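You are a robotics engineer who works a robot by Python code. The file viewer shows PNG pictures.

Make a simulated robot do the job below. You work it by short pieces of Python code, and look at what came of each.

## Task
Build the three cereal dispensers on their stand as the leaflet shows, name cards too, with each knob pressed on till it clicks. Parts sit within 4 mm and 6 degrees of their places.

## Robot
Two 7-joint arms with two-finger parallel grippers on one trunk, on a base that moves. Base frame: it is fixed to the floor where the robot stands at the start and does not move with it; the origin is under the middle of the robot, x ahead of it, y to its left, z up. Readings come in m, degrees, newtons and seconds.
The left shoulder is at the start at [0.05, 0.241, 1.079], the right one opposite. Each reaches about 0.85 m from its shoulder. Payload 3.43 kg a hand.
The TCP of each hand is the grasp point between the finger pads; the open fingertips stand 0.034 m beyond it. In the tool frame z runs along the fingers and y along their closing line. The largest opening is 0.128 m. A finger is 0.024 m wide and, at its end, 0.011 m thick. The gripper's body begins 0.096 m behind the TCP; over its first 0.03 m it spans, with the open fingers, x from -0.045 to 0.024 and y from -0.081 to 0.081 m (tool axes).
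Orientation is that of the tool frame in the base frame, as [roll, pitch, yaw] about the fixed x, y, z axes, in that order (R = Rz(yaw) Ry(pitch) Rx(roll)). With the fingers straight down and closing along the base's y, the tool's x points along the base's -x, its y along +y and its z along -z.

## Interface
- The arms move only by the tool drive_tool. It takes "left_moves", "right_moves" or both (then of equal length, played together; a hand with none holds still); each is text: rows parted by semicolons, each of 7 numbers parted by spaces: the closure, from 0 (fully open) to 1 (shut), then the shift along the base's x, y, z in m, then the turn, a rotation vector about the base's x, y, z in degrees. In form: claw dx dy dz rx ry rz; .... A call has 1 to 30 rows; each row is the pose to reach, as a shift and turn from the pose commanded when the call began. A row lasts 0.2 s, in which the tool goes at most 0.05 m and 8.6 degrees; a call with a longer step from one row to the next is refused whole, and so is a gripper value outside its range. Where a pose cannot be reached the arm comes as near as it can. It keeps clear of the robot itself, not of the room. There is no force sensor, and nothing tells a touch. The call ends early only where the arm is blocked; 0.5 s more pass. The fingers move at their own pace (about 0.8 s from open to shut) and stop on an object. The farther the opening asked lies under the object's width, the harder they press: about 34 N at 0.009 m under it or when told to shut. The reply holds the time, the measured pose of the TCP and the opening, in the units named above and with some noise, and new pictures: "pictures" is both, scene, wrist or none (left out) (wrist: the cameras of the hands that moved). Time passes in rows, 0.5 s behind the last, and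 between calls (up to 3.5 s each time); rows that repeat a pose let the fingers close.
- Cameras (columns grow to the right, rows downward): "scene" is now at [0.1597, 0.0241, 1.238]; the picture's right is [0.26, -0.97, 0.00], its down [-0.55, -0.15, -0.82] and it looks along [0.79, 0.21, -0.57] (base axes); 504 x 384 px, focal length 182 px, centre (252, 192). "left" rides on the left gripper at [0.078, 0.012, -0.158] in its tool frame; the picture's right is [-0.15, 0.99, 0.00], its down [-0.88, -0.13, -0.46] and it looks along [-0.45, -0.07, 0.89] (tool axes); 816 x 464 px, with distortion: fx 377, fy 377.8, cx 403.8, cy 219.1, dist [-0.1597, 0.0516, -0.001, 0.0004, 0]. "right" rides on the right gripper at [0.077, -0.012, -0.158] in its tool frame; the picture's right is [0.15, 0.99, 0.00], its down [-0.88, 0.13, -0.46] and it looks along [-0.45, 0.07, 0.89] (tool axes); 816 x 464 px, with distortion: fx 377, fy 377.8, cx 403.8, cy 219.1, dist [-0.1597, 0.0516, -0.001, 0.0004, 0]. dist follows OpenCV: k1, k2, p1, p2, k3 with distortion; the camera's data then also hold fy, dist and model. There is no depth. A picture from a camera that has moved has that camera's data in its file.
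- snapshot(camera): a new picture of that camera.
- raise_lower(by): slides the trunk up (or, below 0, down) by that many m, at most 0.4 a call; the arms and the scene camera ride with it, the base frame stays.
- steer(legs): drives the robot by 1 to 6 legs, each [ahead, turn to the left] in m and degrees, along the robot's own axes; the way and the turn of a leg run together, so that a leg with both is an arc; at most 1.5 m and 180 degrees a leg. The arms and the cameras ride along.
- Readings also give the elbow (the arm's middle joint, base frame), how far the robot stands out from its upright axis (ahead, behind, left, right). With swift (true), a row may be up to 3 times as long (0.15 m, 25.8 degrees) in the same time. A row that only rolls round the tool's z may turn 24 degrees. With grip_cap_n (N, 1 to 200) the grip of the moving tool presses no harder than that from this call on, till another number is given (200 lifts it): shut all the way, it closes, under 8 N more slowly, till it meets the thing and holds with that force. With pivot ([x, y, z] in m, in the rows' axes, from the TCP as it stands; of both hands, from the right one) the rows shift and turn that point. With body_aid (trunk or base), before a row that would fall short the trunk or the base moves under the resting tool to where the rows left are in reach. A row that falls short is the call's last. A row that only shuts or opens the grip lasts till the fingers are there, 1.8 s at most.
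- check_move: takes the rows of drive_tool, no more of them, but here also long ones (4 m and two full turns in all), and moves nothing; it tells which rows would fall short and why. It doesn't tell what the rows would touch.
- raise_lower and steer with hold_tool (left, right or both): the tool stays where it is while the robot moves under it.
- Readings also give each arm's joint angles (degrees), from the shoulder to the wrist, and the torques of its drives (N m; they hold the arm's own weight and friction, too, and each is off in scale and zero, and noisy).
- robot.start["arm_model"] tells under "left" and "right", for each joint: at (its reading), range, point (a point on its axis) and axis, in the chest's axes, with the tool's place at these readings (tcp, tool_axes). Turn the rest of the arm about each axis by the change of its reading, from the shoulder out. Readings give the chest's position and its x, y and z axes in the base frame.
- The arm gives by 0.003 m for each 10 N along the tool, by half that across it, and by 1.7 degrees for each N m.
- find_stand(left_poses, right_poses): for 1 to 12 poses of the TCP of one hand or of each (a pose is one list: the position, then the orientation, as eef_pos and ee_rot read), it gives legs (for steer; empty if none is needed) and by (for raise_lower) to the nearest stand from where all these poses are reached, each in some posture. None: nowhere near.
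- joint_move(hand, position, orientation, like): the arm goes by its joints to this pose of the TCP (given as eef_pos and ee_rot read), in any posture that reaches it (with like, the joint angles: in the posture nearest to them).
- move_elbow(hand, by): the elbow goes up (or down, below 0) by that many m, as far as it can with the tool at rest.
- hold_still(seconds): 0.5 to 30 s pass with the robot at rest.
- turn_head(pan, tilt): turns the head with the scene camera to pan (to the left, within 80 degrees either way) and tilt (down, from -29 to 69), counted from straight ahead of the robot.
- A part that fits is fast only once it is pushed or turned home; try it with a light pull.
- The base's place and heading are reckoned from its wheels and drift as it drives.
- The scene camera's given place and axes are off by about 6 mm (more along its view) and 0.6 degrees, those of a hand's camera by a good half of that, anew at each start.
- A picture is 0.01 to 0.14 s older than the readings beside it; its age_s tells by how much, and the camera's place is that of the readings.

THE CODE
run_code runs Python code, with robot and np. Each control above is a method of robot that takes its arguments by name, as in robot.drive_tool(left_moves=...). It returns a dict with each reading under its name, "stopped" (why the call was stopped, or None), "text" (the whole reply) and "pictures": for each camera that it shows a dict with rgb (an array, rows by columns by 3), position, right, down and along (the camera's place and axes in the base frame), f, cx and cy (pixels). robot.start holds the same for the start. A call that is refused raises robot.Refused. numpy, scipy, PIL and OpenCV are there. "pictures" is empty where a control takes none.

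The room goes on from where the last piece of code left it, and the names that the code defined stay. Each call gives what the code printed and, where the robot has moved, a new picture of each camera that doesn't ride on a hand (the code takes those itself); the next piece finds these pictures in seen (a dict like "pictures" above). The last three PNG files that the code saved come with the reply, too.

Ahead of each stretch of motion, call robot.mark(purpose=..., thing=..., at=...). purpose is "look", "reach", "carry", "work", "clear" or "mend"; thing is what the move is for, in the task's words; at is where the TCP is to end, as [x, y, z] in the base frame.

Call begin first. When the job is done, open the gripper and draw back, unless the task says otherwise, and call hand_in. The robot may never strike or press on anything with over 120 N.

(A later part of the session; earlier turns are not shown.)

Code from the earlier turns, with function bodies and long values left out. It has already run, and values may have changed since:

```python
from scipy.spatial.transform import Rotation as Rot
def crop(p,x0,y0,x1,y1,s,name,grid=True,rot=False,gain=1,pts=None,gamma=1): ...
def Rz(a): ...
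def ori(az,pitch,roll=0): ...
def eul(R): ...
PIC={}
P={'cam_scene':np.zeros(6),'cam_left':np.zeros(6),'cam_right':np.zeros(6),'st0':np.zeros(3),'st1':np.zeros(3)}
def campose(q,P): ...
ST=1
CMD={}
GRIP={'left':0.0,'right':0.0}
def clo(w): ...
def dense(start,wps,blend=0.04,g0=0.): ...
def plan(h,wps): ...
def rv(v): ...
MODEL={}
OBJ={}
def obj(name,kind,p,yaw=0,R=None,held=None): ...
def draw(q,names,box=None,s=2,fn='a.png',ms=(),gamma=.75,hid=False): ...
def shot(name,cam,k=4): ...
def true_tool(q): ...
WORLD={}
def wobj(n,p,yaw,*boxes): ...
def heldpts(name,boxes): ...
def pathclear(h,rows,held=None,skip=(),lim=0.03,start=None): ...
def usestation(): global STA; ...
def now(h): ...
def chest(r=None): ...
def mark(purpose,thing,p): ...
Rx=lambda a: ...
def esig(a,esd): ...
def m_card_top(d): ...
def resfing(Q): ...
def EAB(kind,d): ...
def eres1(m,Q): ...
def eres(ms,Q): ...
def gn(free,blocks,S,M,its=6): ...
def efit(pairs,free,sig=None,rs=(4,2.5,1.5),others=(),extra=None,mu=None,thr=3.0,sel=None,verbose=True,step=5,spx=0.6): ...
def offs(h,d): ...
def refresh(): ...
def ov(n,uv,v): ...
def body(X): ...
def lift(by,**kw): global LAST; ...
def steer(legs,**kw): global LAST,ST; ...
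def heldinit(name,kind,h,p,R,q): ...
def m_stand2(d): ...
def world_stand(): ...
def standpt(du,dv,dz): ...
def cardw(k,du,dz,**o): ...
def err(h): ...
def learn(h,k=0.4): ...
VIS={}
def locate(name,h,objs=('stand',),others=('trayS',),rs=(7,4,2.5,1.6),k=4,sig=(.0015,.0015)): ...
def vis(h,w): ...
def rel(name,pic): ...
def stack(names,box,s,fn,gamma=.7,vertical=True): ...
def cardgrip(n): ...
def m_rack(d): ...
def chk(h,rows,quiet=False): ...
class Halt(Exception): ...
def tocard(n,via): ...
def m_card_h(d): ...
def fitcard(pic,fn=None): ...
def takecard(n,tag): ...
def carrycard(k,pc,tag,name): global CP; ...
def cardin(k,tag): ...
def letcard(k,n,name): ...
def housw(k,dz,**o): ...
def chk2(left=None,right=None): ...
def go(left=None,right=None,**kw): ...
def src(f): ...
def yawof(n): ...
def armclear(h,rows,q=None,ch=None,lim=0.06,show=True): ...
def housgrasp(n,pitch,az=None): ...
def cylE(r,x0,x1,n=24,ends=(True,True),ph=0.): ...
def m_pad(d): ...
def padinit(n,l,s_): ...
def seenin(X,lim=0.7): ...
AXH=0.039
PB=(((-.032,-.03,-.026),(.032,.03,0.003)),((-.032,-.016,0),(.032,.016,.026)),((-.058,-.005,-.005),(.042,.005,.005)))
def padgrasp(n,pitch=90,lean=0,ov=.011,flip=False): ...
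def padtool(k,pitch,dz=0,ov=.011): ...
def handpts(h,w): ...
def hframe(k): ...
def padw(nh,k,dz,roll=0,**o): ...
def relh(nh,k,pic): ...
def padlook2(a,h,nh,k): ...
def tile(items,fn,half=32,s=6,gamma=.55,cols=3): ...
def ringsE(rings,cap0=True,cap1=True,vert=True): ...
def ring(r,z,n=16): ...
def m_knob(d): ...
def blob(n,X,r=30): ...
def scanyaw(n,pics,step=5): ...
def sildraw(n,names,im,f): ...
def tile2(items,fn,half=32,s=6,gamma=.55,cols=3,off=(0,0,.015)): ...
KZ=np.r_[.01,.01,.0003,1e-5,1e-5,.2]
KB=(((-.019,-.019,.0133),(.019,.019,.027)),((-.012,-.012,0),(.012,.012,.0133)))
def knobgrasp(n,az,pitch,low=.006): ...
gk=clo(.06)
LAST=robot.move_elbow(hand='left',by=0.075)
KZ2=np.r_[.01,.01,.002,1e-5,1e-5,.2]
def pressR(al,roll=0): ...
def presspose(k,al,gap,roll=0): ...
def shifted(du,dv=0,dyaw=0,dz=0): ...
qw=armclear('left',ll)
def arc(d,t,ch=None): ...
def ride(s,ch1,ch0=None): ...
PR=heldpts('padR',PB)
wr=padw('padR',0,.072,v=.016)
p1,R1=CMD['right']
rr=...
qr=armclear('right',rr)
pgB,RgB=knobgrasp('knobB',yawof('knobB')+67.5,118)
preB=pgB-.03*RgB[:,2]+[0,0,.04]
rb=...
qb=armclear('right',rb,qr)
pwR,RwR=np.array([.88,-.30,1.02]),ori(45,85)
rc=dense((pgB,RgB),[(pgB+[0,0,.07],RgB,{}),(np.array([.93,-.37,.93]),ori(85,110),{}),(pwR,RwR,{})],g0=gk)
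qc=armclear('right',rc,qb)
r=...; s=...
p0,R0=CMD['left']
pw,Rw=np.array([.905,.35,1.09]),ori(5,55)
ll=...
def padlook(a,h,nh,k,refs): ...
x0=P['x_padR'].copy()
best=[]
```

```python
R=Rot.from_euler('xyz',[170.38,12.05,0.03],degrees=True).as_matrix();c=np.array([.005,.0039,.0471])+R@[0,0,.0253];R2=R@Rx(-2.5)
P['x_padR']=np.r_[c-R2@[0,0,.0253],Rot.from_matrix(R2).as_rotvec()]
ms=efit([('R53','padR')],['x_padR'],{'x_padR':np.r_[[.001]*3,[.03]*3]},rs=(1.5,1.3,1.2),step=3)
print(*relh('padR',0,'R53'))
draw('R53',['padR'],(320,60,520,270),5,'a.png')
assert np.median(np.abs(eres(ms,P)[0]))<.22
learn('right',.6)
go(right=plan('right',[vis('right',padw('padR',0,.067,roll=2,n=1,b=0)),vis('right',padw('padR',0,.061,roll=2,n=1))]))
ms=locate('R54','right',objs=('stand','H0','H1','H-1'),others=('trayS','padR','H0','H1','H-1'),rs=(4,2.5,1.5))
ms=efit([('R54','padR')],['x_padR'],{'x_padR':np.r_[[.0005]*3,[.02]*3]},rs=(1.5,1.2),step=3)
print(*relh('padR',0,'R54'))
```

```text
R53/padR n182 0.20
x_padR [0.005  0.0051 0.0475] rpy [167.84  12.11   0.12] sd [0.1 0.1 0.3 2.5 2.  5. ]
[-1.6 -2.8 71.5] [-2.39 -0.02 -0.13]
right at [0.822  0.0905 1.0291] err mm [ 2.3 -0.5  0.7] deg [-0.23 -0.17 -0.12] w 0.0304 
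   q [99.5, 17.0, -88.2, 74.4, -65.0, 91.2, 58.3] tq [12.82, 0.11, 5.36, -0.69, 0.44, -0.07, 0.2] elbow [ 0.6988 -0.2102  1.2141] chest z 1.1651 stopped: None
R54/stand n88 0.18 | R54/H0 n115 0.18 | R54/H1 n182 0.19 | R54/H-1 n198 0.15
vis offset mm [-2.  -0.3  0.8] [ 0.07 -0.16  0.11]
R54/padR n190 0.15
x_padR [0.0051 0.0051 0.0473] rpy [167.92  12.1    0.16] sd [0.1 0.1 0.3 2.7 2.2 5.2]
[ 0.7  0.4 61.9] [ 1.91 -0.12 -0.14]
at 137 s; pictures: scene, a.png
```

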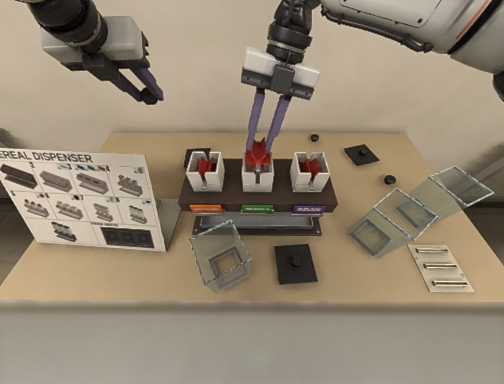

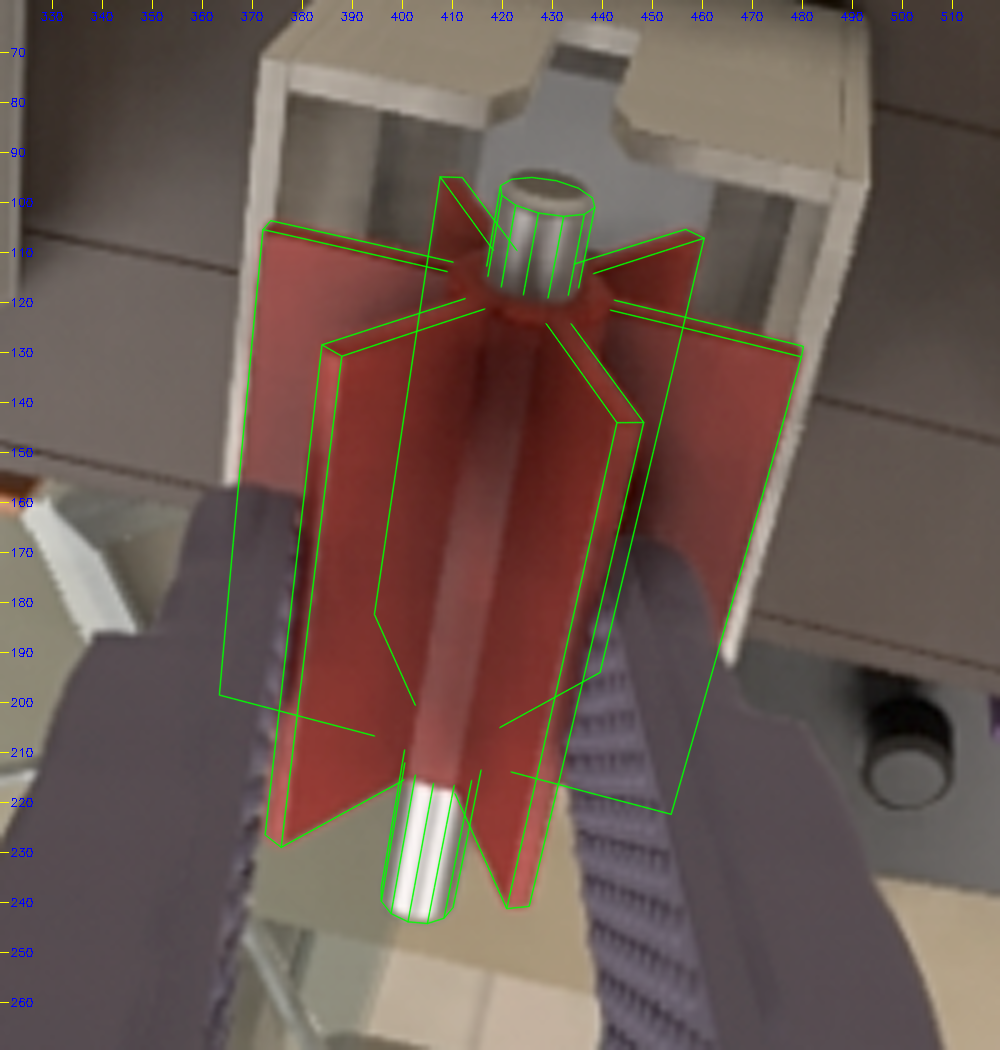

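```python
learn('right',.6)
rr=plan('right',[vis('right',padw('padR',0,.028,roll=-1,n=3)),vis('right',padw('padR',0,.0008,roll=-1,n=3))])
pathclear('right',rr,(heldpts('padR',PB),.036))
tq0=np.array(LAST['right_joint torques'])
go(right=rr);print(np.array(LAST['right_joint torques'])-tq0)
ms=locate('R55','right',objs=('stand','H0','H1','H-1'),others=('trayS','padR','H0','H1','H-1'),rs=(4,2.5,1.5))
print(*relh('padR',0,'R55'))
draw('R55',['padR','H0'],(290,30,550,290),4,'a.png')
```

```text
clear: held-H0 -0mm@5, fing-H0 2mm@3, held-stand 12mm@5
right at [0.8215 0.0934 0.9683] err mm [-0.1  1.   0.1] deg [ 0.18  0.07 -0.13] w 0.0304 
   q [95.6, 15.6, -93.3, 75.0, -68.3, 86.5, 58.0] tq [12.94, 0.07, 5.35, -0.54, 0.24, 0.03, 0.19] elbow [ 0.7027 -0.2054  1.1953] chest z 1.1662 stopped: None
[ 0.12 -0.04 -0.01  0.15 -0.2   0.1  -0.01]
R55/stand n98 0.10 | R55/H0 n148 0.24 | R55/H1 n224 0.21 | R55/H-1 n208 0.24
vis offset mm [-0.7 -2.1  1.6] [-0.1  -0.23  0.15]
[ 1.2 -0.7  1.6] [-1.   -0.01 -0.09]
at 138 s; pictures: scene, a.png
```

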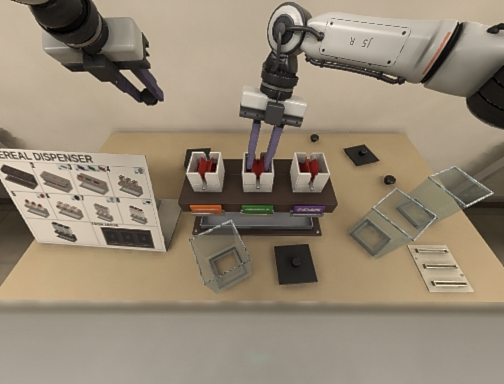

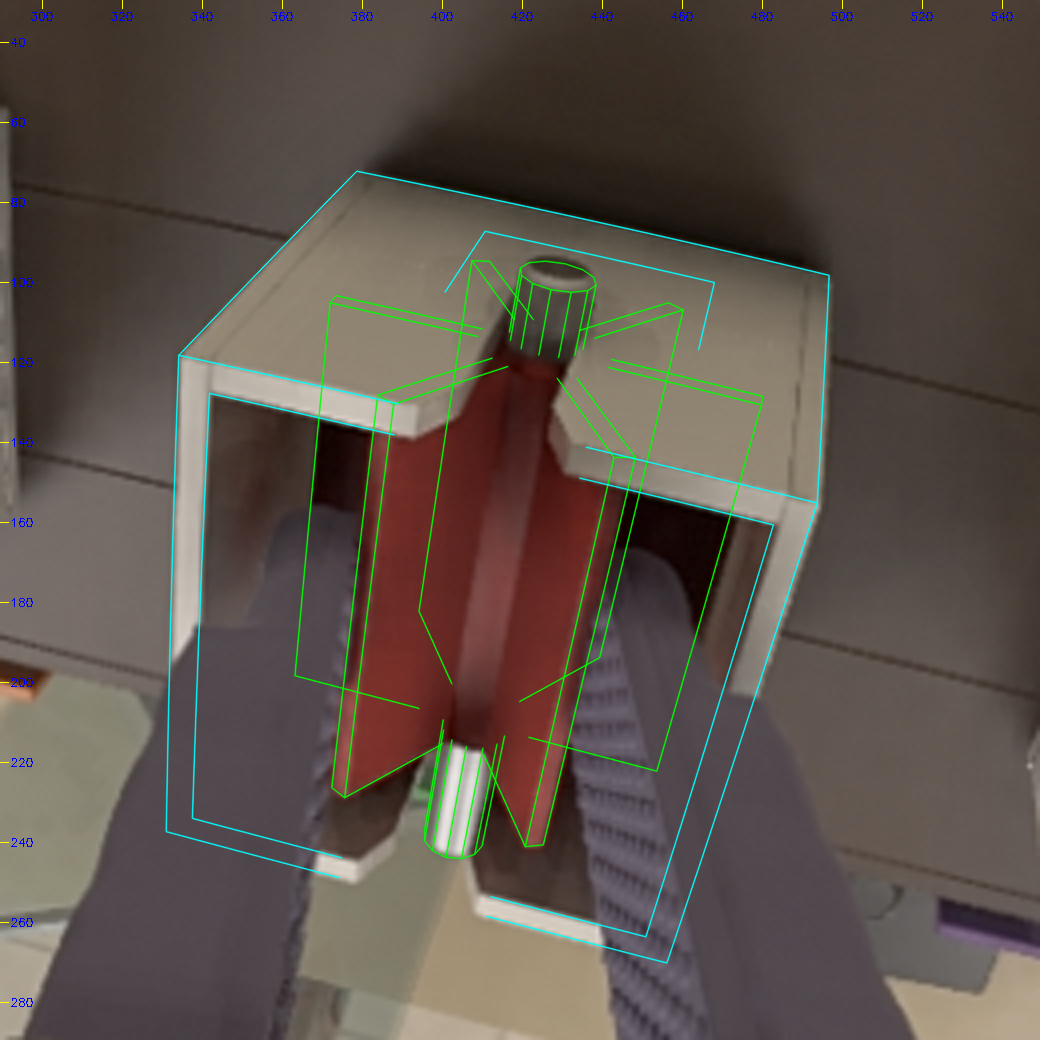

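```python
p1,R1=CMD['right'];p1=p1+[-.0006,0,-.001];go_=clo(.0365)
pgB,RgB=knobgrasp('knobB',99,118);preB=pgB-.025*RgB[:,2]+[0.004,0,.04]
up=np.array([-.5*R1[0,2],-.6*R1[1,2],1.])
rr=dense((p1,R1),[(p1+.018*up,R1,dict(n=1.2,b=0)),(p1+.065*up,R1,dict(v=.03)),(np.array([.91,-.12,1.03]),ori(48,108),dict(g=gk)),(np.array([.945,-.36,.91]),RgB,{}),(preB,RgB,dict(v=.028))],g0=go_)
print(len(rr));pathclear('right',rr,start=(p1,R1));armclear('right',rr)
r2=dense((preB,RgB),[(pgB,RgB,dict(v=.02))],g0=gk);pathclear('right',r2,start=(preB,RgB))
assert chk2(right=rr+r2)
mark('clear','paddle wheel',p1+.065*up)
go(right=[(p1,R1,GRIP['right']),(p1,R1,go_)])
mark('reach','knob',pgB)
go(right=rr)
shot('R56','right');shot('S56','scene')
ms=efit([('R56','knobB')],['x_knobB'],{'x_knobB':KZ2},rs=(5,3,2,1.5),step=2,thr=5)
tile2([('R56','knobB')],'a.png',half=50,s=8,cols=1);draw('R56',['hop3'],None,1.5,'b.png');crop(PIC['S56'],170,100,350,240,6,'c.png',gamma=.9)
```

```text
20
clear: fing-H0 2mm@0
arm right ikerr 0.0 end q [  87.   41. -115.   56. -106.   72.  -76.] elbow [ 0.647 -0.326  1.146] | 
clear: fing-knobB 3mm@2, fing-table 6mm@3, body-hop3 16mm@3
right at [0.822  0.092  0.9662] err mm [ 1.  -0.4 -1. ] deg [ 0.1  -0.   -0.17] w 0.0366 
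   q [95.5, 15.6, -93.3, 75.0, -68.4, 86.4, 58.0] tq [12.82, 0.05, 5.38, -0.5, 0.4, -0.01, 0.16] elbow [ 0.7008 -0.205   1.1919] chest z 1.1662 stopped: None
right at [ 0.938  -0.3926  0.8292] err mm [-1.5  0.8  3.4] deg [-0.06  0.15  0.07] w 0.0598 
   q [87.3, 41.0, -115.2, 55.7, -105.4, 71.4, -75.5] tq [13.08, 0.49, 4.03, -1.23, -0.53, 0.07, 0.24] elbow [ 0.6476 -0.3348  1.1508] chest z 1.1711 stopped: None
R56/knobB n47 0.28
x_knobB [ 0.9379 -0.4173  0.7241] rpy [ 0.    0.   33.51] sd [ 0.2  0.7  1.   0.   0.  31.6]
at 144 s; pictures: scene, a.png, b.png, c.png
```

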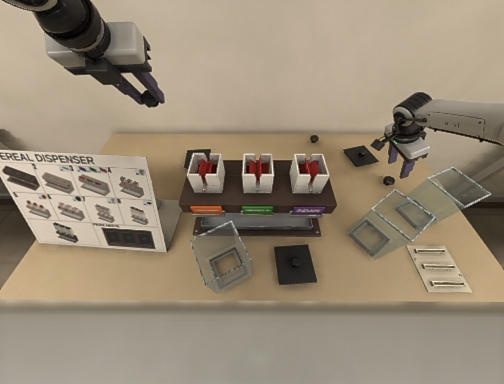

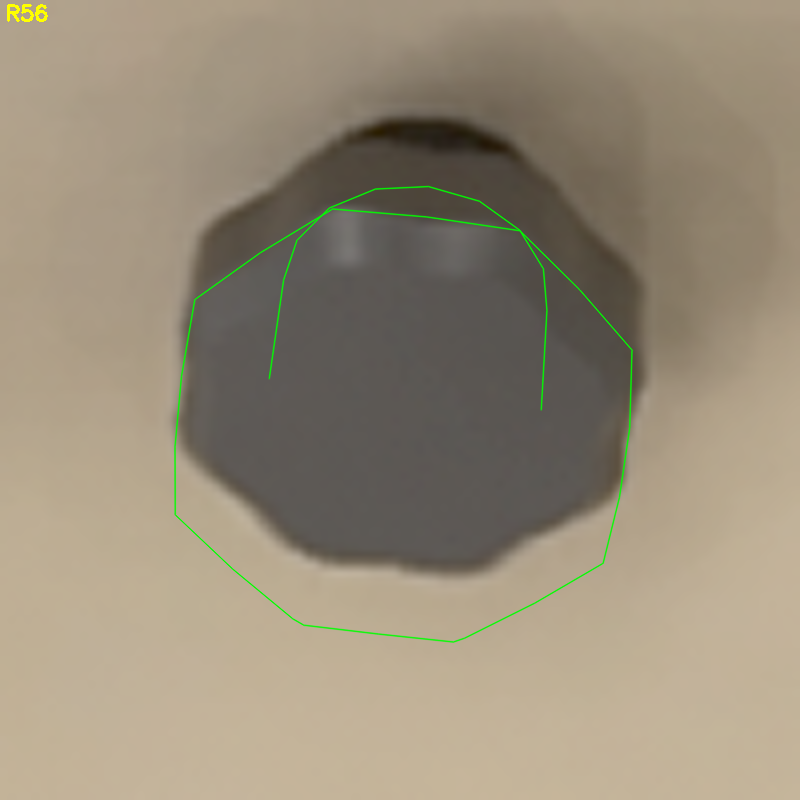

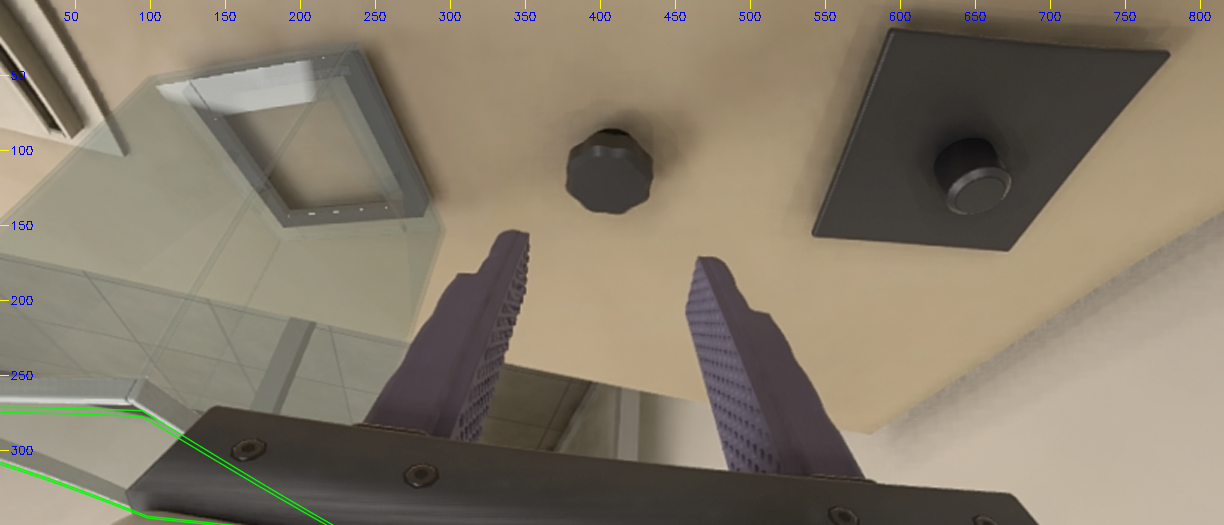

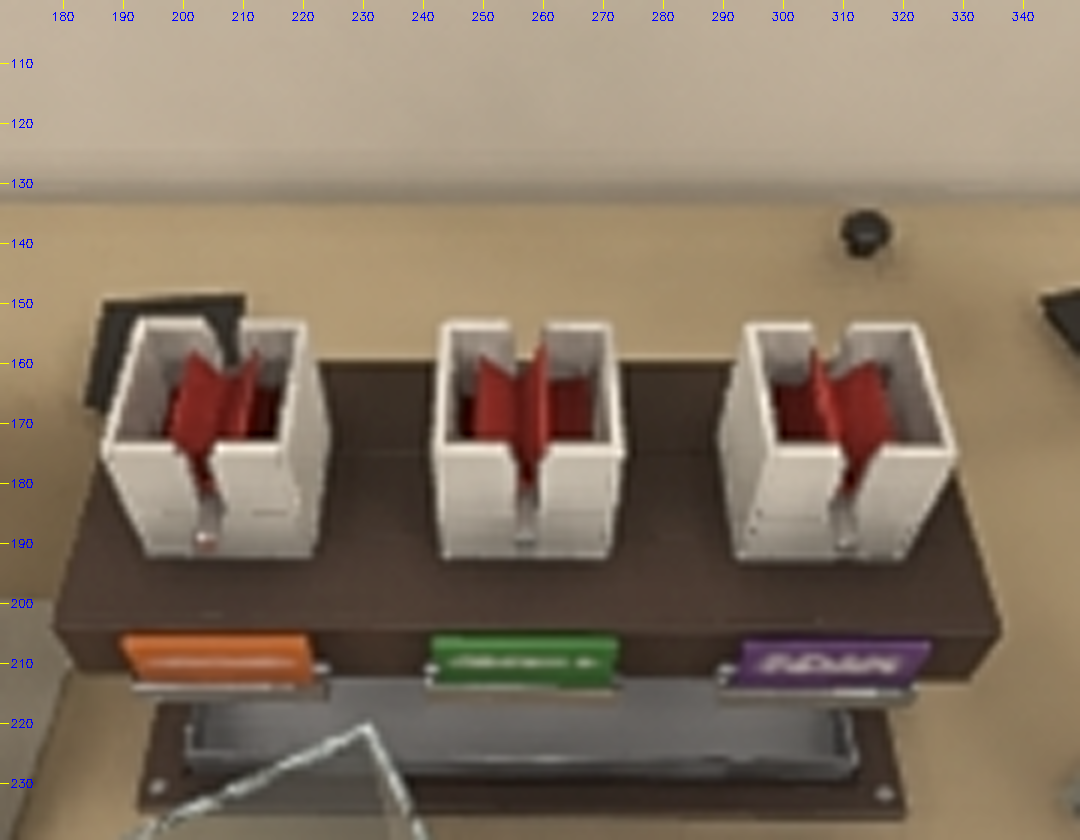

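```python
P['x_knobB'][:3]=[0.9393,-0.4171,0.7221]
q=shot('R56b','right')
print(np.abs(q['rgb'].astype(int)-PIC['R56']['rgb']).mean(), campose(q,P)[0],campose(PIC['R56'],P)[0])
draw('R56b',['hop3','lid2'],None,1.5,'a.png');draw('S56',['hop3','hop2','lid2'],(320,120,504,270),6,'b.png')
print(now('right')[0],true_tool(q)[0])
```

```text
4.016378606040117 [ 0.9032 -0.2518  0.9367] [ 0.9032 -0.2518  0.9367]
[ 0.938  -0.3926  0.8292] [ 0.938  -0.3926  0.8292]
at 144 s; pictures: a.png, b.png
```

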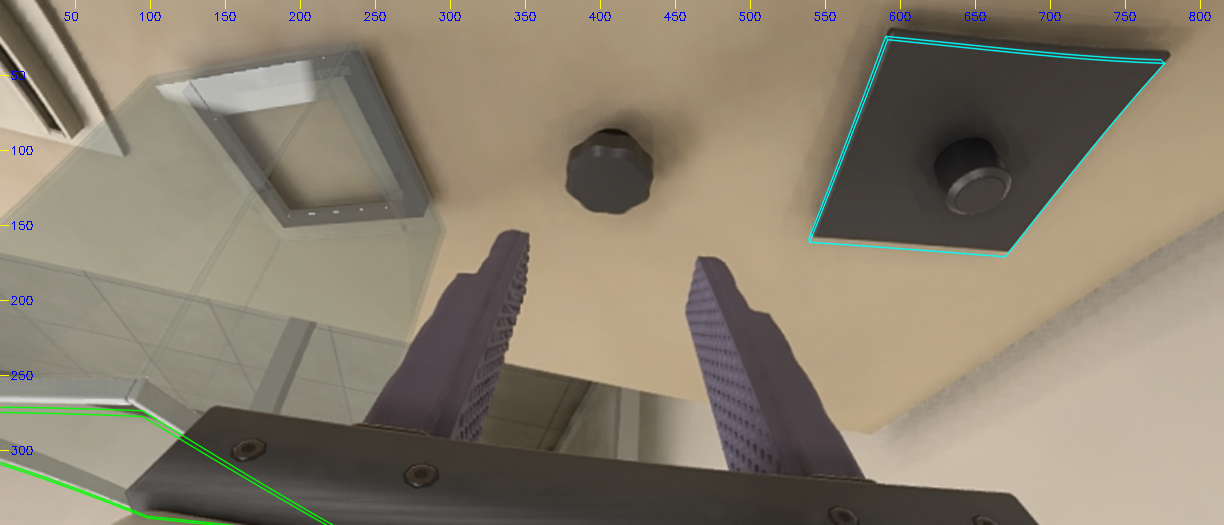

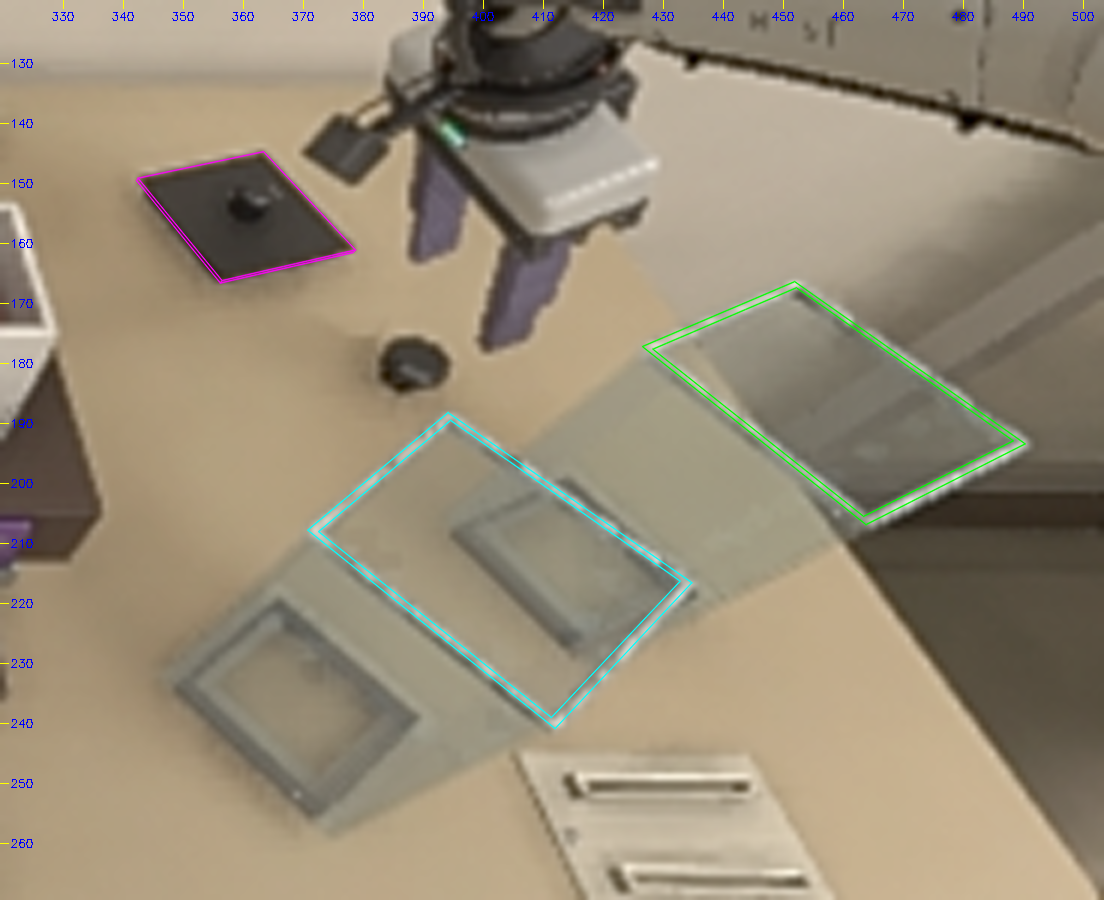

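```python
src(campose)
q=PIC['R56b'];P['e_R56b']=np.zeros(6);p0,R0_=true_tool(q);o,Rcam=campose(q,P)
sg={'e_R56b':np.r_[[.004]*3,[.002]*3]}
def trial(d):
    P['e_R56b']=np.r_[d,0,0,0]
    return campose(q,P)[0]-o
print(trial([.001,0,0]),trial([0,.001,0]))
want=.0045*Rcam[:,1]
J=np.array([trial(.001*e)/.001 for e in np.eye(3)]).T;P['e_R56b']=np.r_[np.linalg.solve(J,want),0,0,0]
ms=efit([('R56b','lid2'),('R56b','knobB')],['e_R56b'],sg,rs=(4,3,2),step=3)
ms=efit([('R56b','lid2'),('R56b','knobB'),('R56b','hop3')],['e_R56b'],sg,rs=(4,2.5,1.5),step=3)
p,R=true_tool(q);VIS['right']=(p-p0,R@R0_.T);print(np.round(1000*(p-p0),1),Rot.from_matrix(VIS['right'][1]).as_rotvec(degrees=True))
draw('R56b',['hop3','lid2'],None,1.5,'a.png');tile2([('R56b','knobB')],'b.png',half=50,s=8,cols=1)
```

```text
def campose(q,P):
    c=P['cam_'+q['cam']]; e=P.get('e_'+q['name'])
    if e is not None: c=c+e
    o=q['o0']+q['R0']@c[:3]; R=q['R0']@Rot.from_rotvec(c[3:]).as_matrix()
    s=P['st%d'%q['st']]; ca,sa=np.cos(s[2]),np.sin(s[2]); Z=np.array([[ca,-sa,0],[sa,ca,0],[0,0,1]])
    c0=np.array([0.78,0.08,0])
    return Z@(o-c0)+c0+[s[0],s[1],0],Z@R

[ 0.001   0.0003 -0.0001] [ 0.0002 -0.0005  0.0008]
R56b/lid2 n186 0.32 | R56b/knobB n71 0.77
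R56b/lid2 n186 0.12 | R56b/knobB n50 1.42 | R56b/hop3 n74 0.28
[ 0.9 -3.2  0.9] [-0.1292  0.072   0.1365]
at 144 s; pictures: a.png, b.png
```

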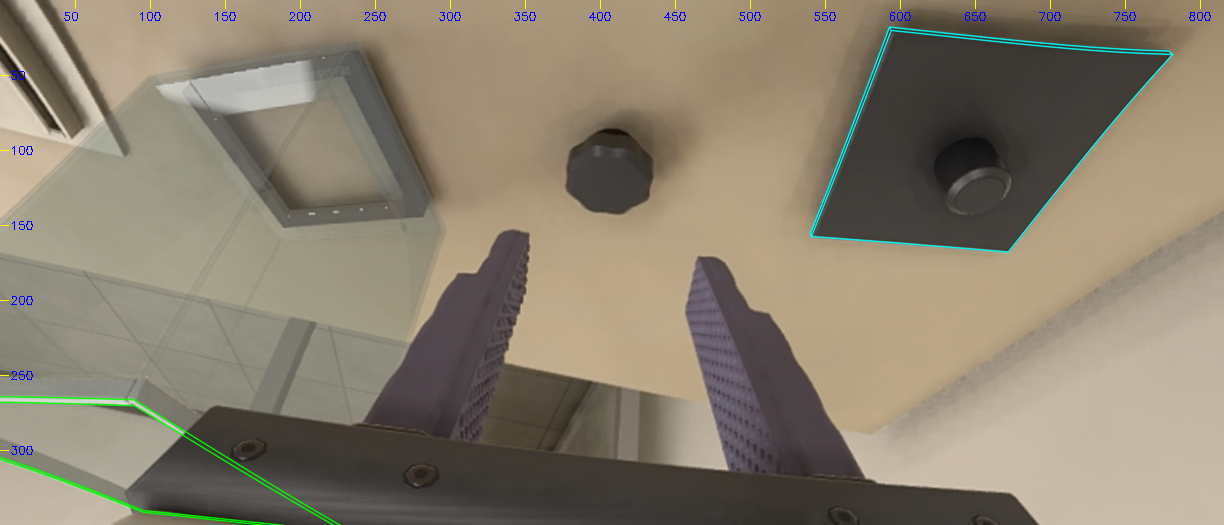

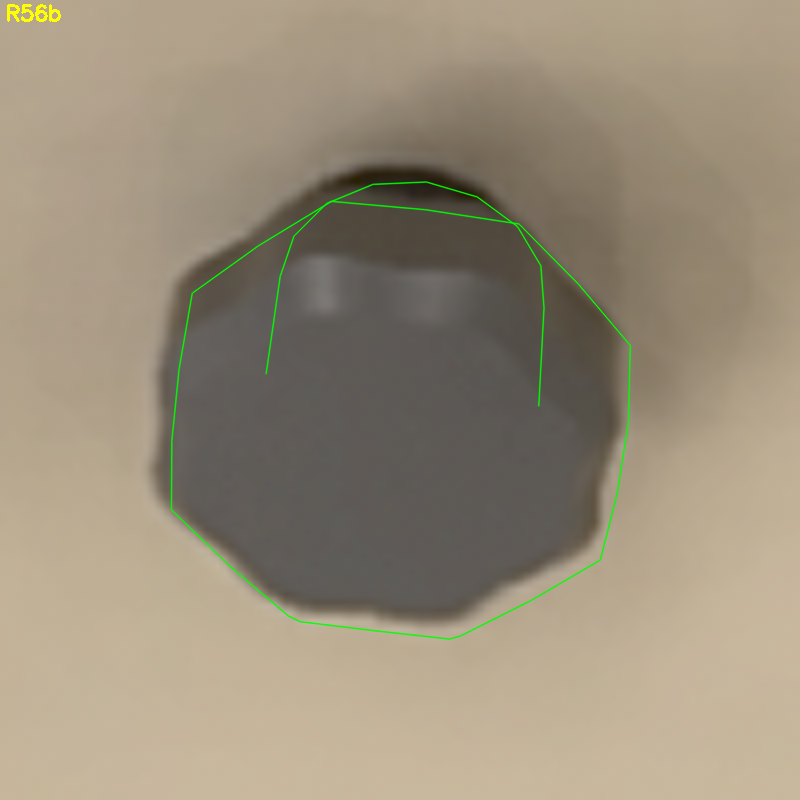

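```python
def lobes(R1,R2,z,n=32):
    a=np.arange(n)*2*np.pi/n;r=(R1+R2)/2+(R1-R2)/2*np.cos(8*a);return np.c_[r*np.cos(a),r*np.sin(a),np.full(n,z)]
def m_knob2(d):
    R1,R2,z0,z1,z2,c,rs=d
    E=ringsE([lobes(R1,R2,z0),lobes(R1,R2,z1),lobes(R1-c,R2-c,z2)],vert=False)+ringsE([ring([rs],0),ring([rs],z0)],cap1=False)
    O=[((-R2,-R2*.41,z0),(R2,R2*.41,z1),Rz(22.5+45*k)) for k in range(4)]+[((-rs*.7,-rs*.7,0),(rs*.7,rs*.7,z0))]
    return E,O
MODEL['knb']=m_knob2;P['d_knb']=np.array([.0199,.0178,.0133,.0231,.0263,.0028,.0116])
for n in('knobA','knobB','knobC','knobL'): OBJ[n]['kind']='knb'
ms=efit([('R56b','knobB')],['x_knobB'],{'x_knobB':KZ},rs=(5,3,2,1.5),step=2,thr=5)
xb=P['x_knobB'].copy();obj('knobB2','knb',[0.9393,-0.4171,0.7221],34)
ms=efit([('R56b','knobB'),('L53','knobL')]+[(a,'knobB2') for a in('R42','R11','R14','L35')],['x_knobB','x_knobB2','x_knobL','d_knb'],{'x_knobB':KZ,'x_knobB2':KZ,'x_knobL':np.r_[.003,.002,.0015,.001,.001,.2],'d_knb':np.array([.002,.002,.003,.003,.003,.001,.002])},rs=(4,3,2,1.5,1.2),step=2,thr=5)
tile2([('R56b','knobB'),('L53','knobL')],'b.png',half=50,s=6,cols=2)
wobj('knobB',P['x_knobB'][:3],yawof('knobB')+22.5,*KB)
pgB,RgB=knobgrasp('knobB',99,118)
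learn('right',.5)
rr=plan('right',[vis('right',(pgB-.022*RgB[:,2]+[0.002,0,.006],RgB,dict(n=2))),vis('right',(pgB,RgB,dict(n=3,g=clo(.054))))])
pathclear('right',[(p+VIS['right'][0],R,g_) for p,R,g_ in rr])
```

```text
R56b/knobB n79 0.25
x_knobB [ 0.9378 -0.4158  0.7222] rpy [ 0.    0.   33.62] sd [ 0.1  0.2  0.3  0.   0.  12.5]
R56b/knobB n77 0.14 | L53/knobL n55 0.27 | R42/knobB2 n32 0.18 | R11/knobB2 n31 0.17 | R14/knobB2 n41 0.25 | L35/knobB2 n38 0.19
x_knobB [ 0.9378 -0.4157  0.7223] rpy [ 0.    0.   33.71] sd [ 0.1  0.3  0.3  0.   0.  14.5]
x_knobB2 [ 0.9391 -0.4169  0.7223] rpy [ 0.    0.   33.39] sd [ 0.1  0.2  0.2  0.   0.  16.6]
x_knobL [-0.003   0.0002  0.0429] rpy [179.41  -2.44  25.87] sd [ 0.9  0.2  0.8  1.   1.  62.6]
d_knb [0.0198 0.0181 0.0139 0.0229 0.0259 0.0024 0.0117] sd [0.1 0.1 0.3 0.3 0.7 0.7 0.2]
clear: fing-knobB 0mm@4, fing-table 6mm@4, body-hop3 15mm@4
at 144 s; pictures: b.png
```

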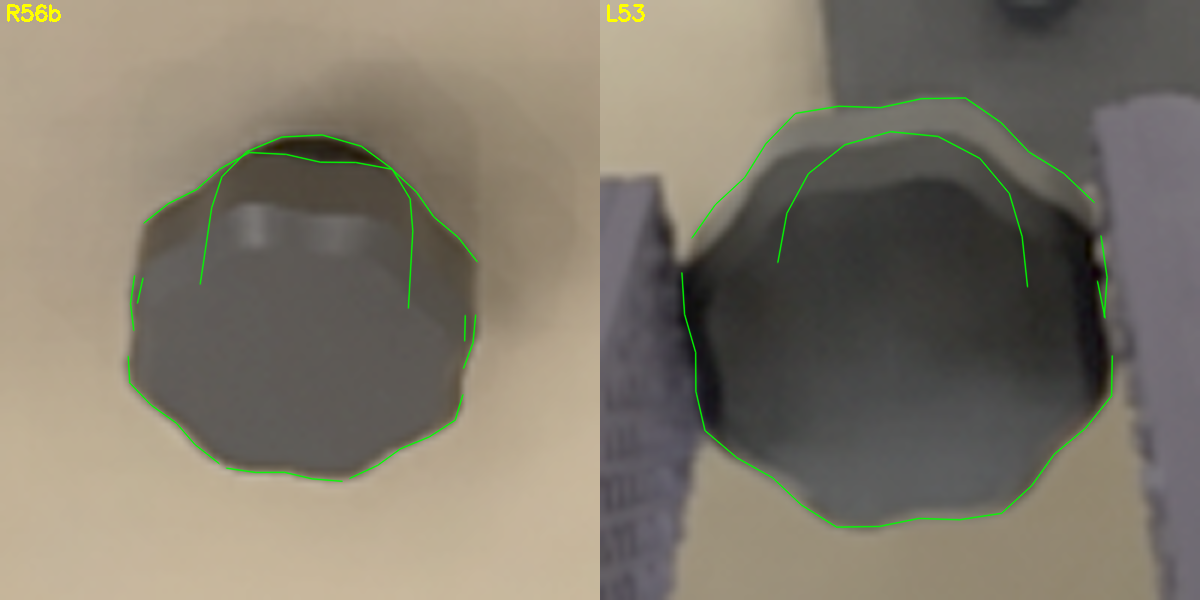

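```python
go(right=rr)
q=shot('R57','right');P['e_R57']=P['e_R56b'].copy();p0,R0_=now('right')
ms=efit([('R57','lid2')],['e_R57'],{'e_R57':np.r_[[.002]*3,[.001]*3]},rs=(5,3,2,1.5),step=3,mu={'e_R57':P['e_R56b'].copy()})
ms=efit([('R57','knobB')],['x_knobB'],{'x_knobB':KZ},rs=(5,3,2,1.5),step=2,thr=5)
tp,tR=true_tool(q);print('vis',np.round(1000*(tp-p0),1),'knob foot in tool',np.round(1000*tR.T@(P['x_knobB'][:3]-tp),1),'want',np.round(1000*RgB.T@(P['x_knobB'][:3]-pgB),1))
tile2([('R57','knobB')],'a.png',half=70,s=6,cols=1)
```

```text
right at [ 0.9364 -0.3986  0.7622] err mm [ 1.4  1.7 -0.9] deg [0.08 0.06 0.23] w 0.0542 
   q [78.4, 36.6, -114.7, 46.1, -105.0, 63.9, -76.5] tq [12.83, 1.34, 3.27, -1.49, -0.49, 0.09, 0.23] elbow [ 0.651  -0.3124  1.1116] chest z 1.1711 stopped: None
R57/lid2 n178 0.10
R57/knobB n122 0.34
x_knobB [ 0.941  -0.416   0.7212] rpy [ 0.    0.   32.74] sd [ 0.1  0.2  0.2  0.   0.  11.7]
vis [ 3.8 -3.7 -2.4] knob foot in tool [ 6.1 -1.4 40.5] want [ 8.5  3.1 43.9]
at 145 s; pictures: scene, a.png
```

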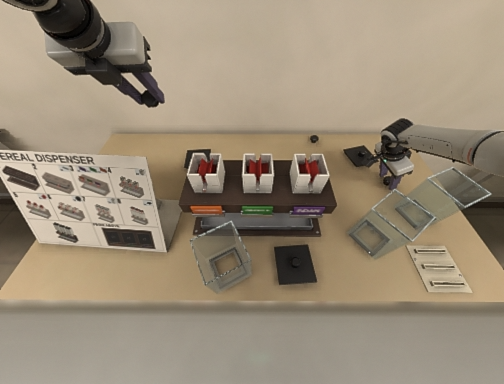

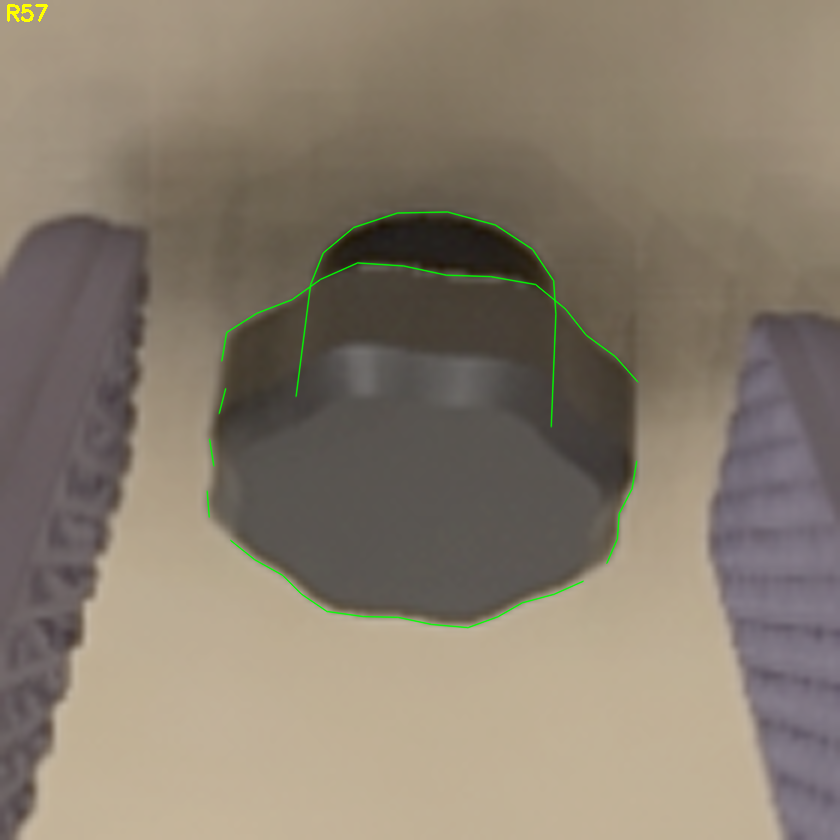

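```python
p1,R1=CMD['right'];p1=p1+[0,0,.003]-.001*R1[:,1]
go(right=[(p1,R1,GRIP['right']),(p1,R1,clo(.02))])
q=shot('R58','right');P['e_R58']=P['e_R57'].copy();p0,R0_=now('right')
ms=efit([('R58','lid2')],['e_R58'],{'e_R58':np.r_[[.002]*3,[.001]*3]},rs=(5,3,2,1.5),step=3,mu={'e_R58':P['e_R57'].copy()})
ms=efit([('R58','knobB')],['x_knobB'],{'x_knobB':np.r_[.005,.005,.001,1e-5,1e-5,.1]},rs=(4,3,2,1.5),step=2,thr=5)
tp,tR=true_tool(q);print('vis',np.round(1000*(tp-p0),1),'knob foot in tool',np.round(1000*tR.T@(P['x_knobB'][:3]-tp),1))
tile2([('R58','knobB')],'a.png',half=70,s=6,cols=1)
```

```text
right at [ 0.9356 -0.4001  0.7636] err mm [ 1.5  0.3 -2.5] deg [ 0.12 -0.01  0.1 ] w 0.0386 
   q [78.8, 37.2, -114.7, 46.8, -105.2, 64.1, -76.4] tq [12.4, 0.69, 3.34, -1.71, -0.44, 0.14, 0.17] elbow [ 0.6507 -0.315   1.1121] chest z 1.1711 stopped: None
R58/lid2 n185 0.11
R58/knobB n90 0.14
x_knobB [ 0.9407 -0.417   0.7198] rpy [ 0.    0.   33.54] sd [ 0.1  0.3  0.3  0.   0.  14.7]
vis [ 3.5 -3.6 -1. ] knob foot in tool [ 8.2 -0.5 44.1]
at 146 s; pictures: scene, a.png
```

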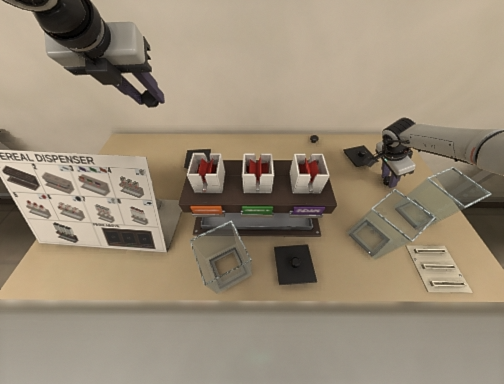

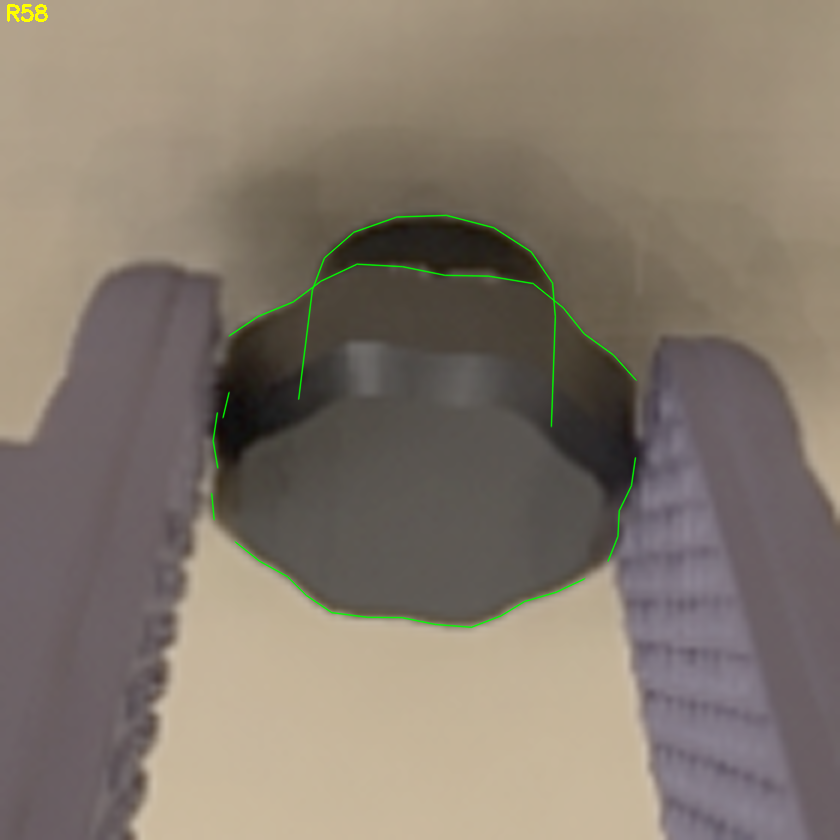

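```python
tpB,tRB=true_tool(PIC['R58']);tpC,tRC=true_tool(PIC['L52'])
p1,R1=CMD['right'];pwR,RwR=np.array([.945,-.07,1.045]),ori(65,15)
rr=plan('right',[(p1+[0.004,.008,.06],R1,dict(v=.025)),(np.array([.955,-.33,.92]),ori(90,92),{}),(np.array([.96,-.17,1.03]),ori(72,42),{}),(pwR,RwR,{})])
print(len(rr));pathclear('right',rr,skip=('knobB',));qc=armclear('right',rr);print(chk2(right=rr))
for f in np.linspace(0.1,1,7):
    ch=arc(-.2*f,-20*f)
    for h,s,qq in(('left',CMD['left'],None),('right',(pwR,RwR),qc)):
        s2=ride(s,ch);r=[(*s2,GRIP[h])];pathclear(h,r,start=s2,lim=.05)
print(ride((pwR,RwR),ch)[0])
```

```text
17
clear: body-hop3 16mm@0, fing-table 20mm@0
arm right ikerr 0.0 end q [ 68.  58. -70.  85. -34.  41. -73.] elbow [ 0.57  -0.39   1.111] | 
True
clear: 
clear: 
clear: 
clear: 
clear: 
clear: 
clear: 
clear: 
clear: 
clear: 
clear: 
clear: 
clear: 
clear: 
[ 0.6536 -0.2313  1.045 ]
at 146 s; pictures: scene
```

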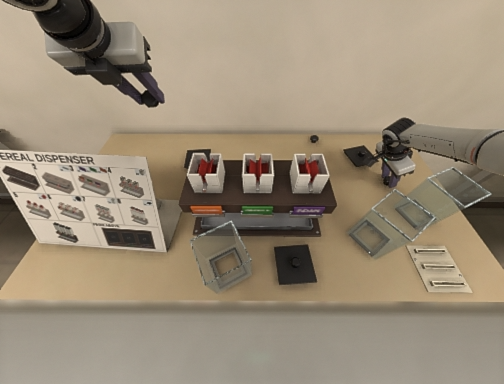

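```python
mark('carry','knob',standpt(-.08,0,AXH))
go(right=rr);del WORLD['knobB']
shot('R59','right');shot('L59','left');shot('S59','scene')
steer([[-0.2,-20]])
shot('S60','scene',6);shot('L60','left');shot('R60','right')
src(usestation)
draw('S60',['stand','H0','H1','H-1','hop1','hop2'],(60,80,400,300),3.5,'a.png');draw('R60',['stand','H0','H1','H-1'],None,1.5,'b.png');draw('L60',['stand','H0','H1','H-1'],None,1.5,'c.png')
```

```text
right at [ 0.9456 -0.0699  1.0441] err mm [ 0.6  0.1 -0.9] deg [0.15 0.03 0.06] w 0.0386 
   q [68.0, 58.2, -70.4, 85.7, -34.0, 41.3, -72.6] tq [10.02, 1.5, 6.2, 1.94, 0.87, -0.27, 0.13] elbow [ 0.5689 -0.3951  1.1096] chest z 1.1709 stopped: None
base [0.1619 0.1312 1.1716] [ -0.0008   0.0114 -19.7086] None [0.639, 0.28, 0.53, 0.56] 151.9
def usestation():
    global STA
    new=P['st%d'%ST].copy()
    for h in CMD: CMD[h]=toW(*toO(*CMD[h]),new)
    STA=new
at 152 s; pictures: scene, a.png, b.png, c.png
```

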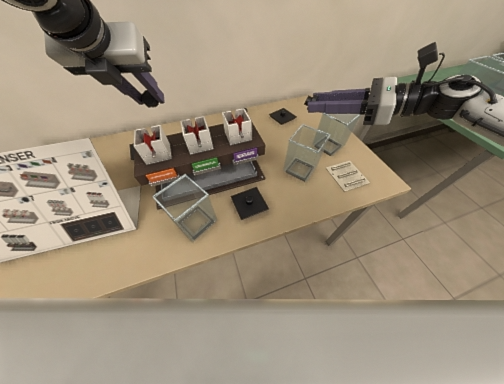

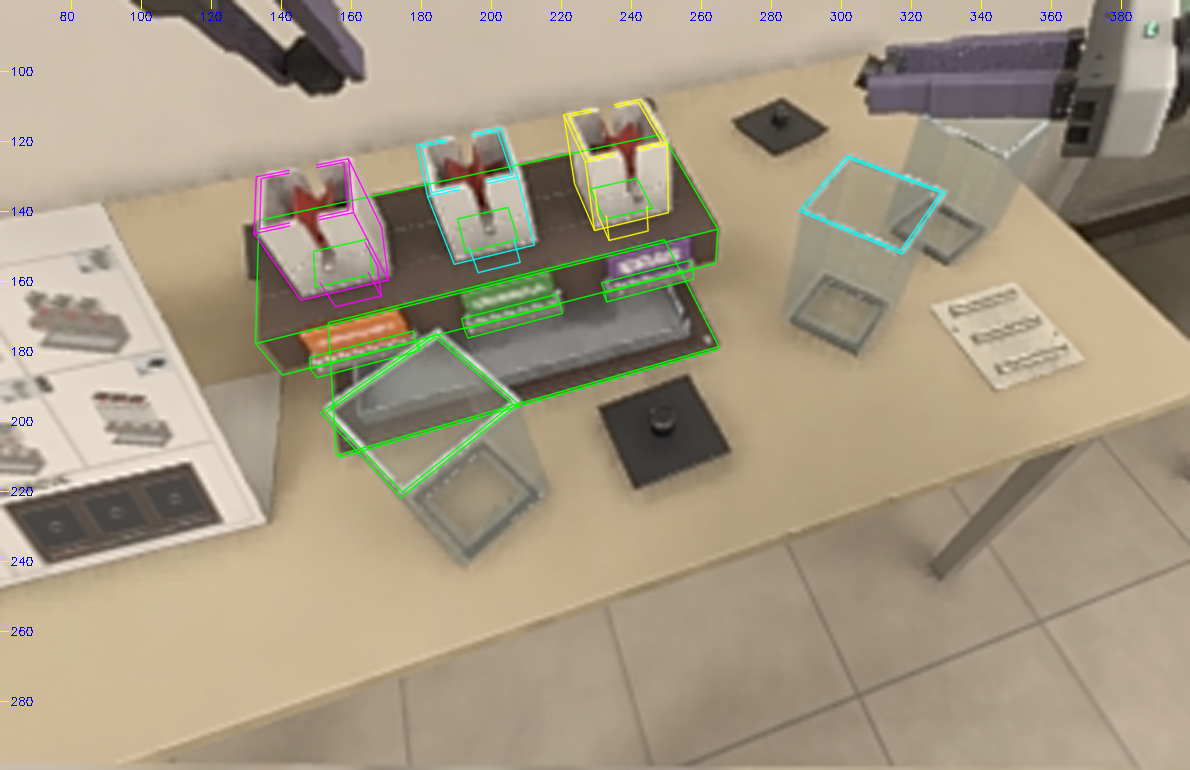

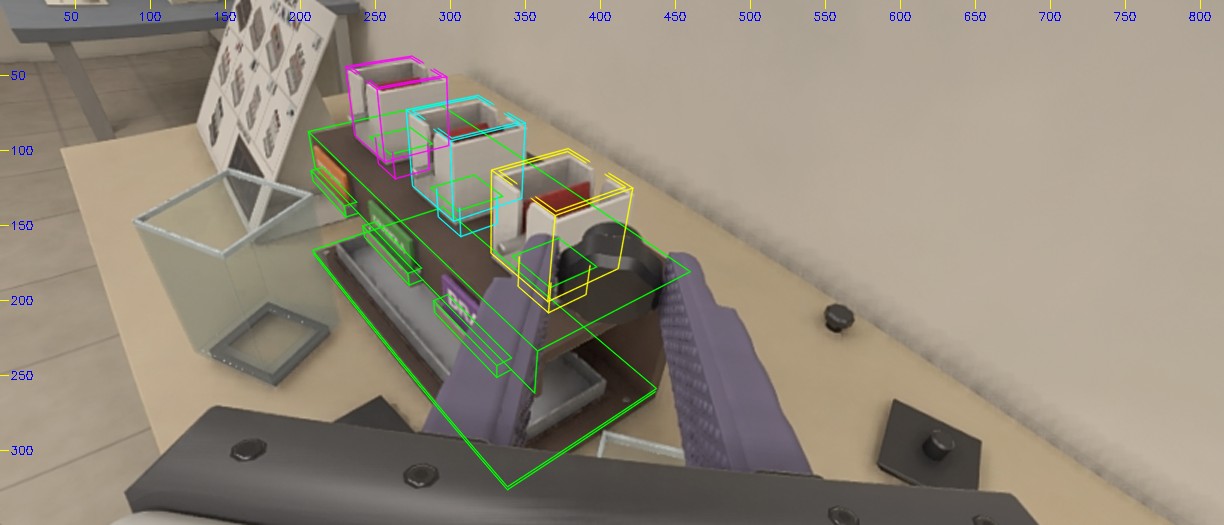

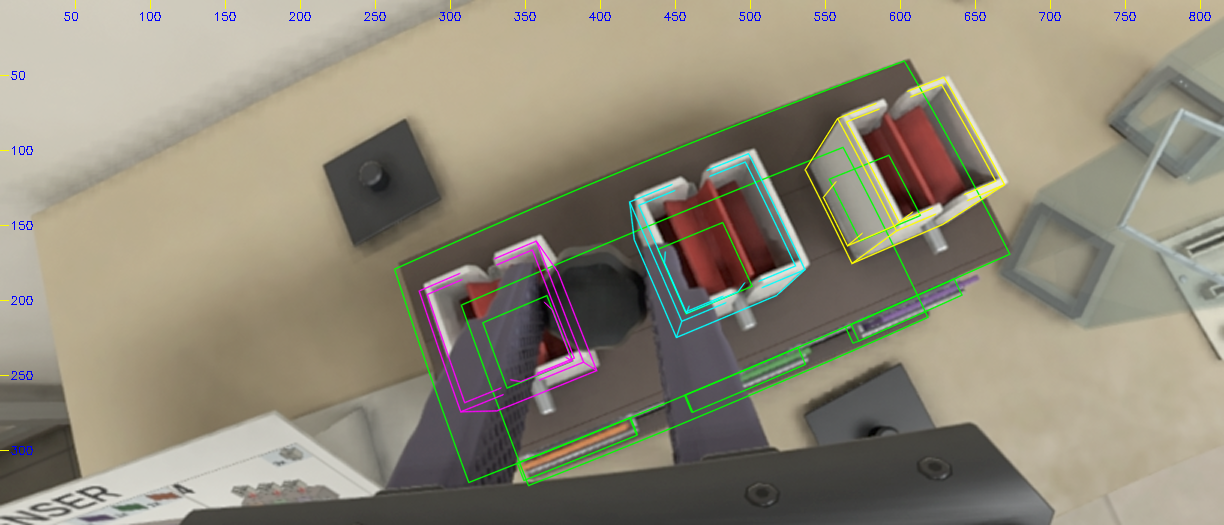

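```python
def mk_held(kind):
    "knob with z toward the stem's end; origin at the stem's end; d = lobe phase"
    def f(d):
        E,O=m_knob2(P['d_knb']);M=Rz(np.degrees(d[0]))@Rx(180)
        return [(M@A,M@Bq,M@n1,M@n2,m) for A,Bq,n1,n2,m in E],[(o[0],o[1],M@o[2] if len(o)>2 else M) for o in O]
    MODEL[kind]=f
def knobheld(name,h,q,foot,yaw):
    tp,tR=true_tool(q);s=tR.T@[0,0,-1.];y=np.array([0,1.,0]);x=np.cross(y,s);x/=np.linalg.norm(x);R=np.c_[x,np.cross(s,x),s]
    l=R.T@tR.T@Rz(yaw)[:,0];mk_held(name);P['d_'+name]=np.array([np.arctan2(l[1],l[0])])
    obj(name,name,tR.T@(np.array(foot)-tp),R=R,held=h);print(name,P['x_'+name][:3],eul(R))
knobheld('knL','left',PIC['L52'],np.r_[P['x_knobC'][:2],.7222],11);knobheld('knR','right',PIC['R58'],P['x_knobB'][:3],33.5)
for a in('L60','R60','S60'): P['e_'+a]=np.zeros(6)
oth=('trayS','H0','H1','H-1','knL','knR','hop1')
prs=[(a,o) for a in('S60','L60','R60') for o in('stand','H0','H1','H-1')]+[('S60','hop1'),('S60','hop2'),('S60','lid1'),('S60','lid2'),('R60','hop1'),('R60','lid2'),('L60','lid3')]
ms=efit(prs,['st%d'%ST,'e_L60','e_R60','e_S60'],{'e_L60':np.r_[[.0015]*3,[.002]*3],'e_R60':np.r_[[.0015]*3,[.002]*3],'e_S60':np.r_[[.001]*3,[.002]*3]},rs=(6,4,2.5,1.5),others=oth,step=5)
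print([(a,np.round(1000*P['e_'+a],1)) for a in('L60','R60','S60')])
usestation();print(chest()[0],eul(chest()[1]));print(now('left')[0],now('right')[0])
crop(PIC['R59'],0,0,816,464,1.5,'a.png',gamma=.8)
tile2([('L59','knL'),('R59','knR'),('S59','knL'),('S59','knR'),('S53','knL') if 'S53' in PIC else ('S56','knL'),('S60','knR')],'b.png',half=50,s=4,cols=3,off=(0,0,-.015))
```

```text
knL [-0.0013  0.0005  0.0424] [-0.061 -0.083  0.   ]
knR [ 0.0082 -0.0005  0.0441] [ 0.0144 27.8912  0.    ]
poor: S60/H0 n37 0.48 | S60/H-1 n42 0.36 | L60/H0 n105 0.40 | L60/H-1 n136 0.36 | R60/H1 n70 0.54 | R60/H-1 n91 0.39 | S60/hop1 n52 0.45 | S60/hop2 n41 0.48
st4 [-0.0012  0.0075  0.0065] sd [0.8 0.9 1.2]
[('L60', array([ 0. , -0.4,  0.2,  0.7, -0. , -0.6])), ('R60', array([ 1.1, -3.3, -0.5, -0.3,  2.2,  0.4])), ('S60', array([ 0.6,  0.8, -0.2,  1.3,  1.2, -0.8]))]
[0.1592 0.1303 1.1716] [ -0.0008   0.0114 -19.2762]
[0.7683 0.1785 1.0918] [ 0.6625 -0.2331  1.0433]
at 152 s; pictures: a.png, b.png
```

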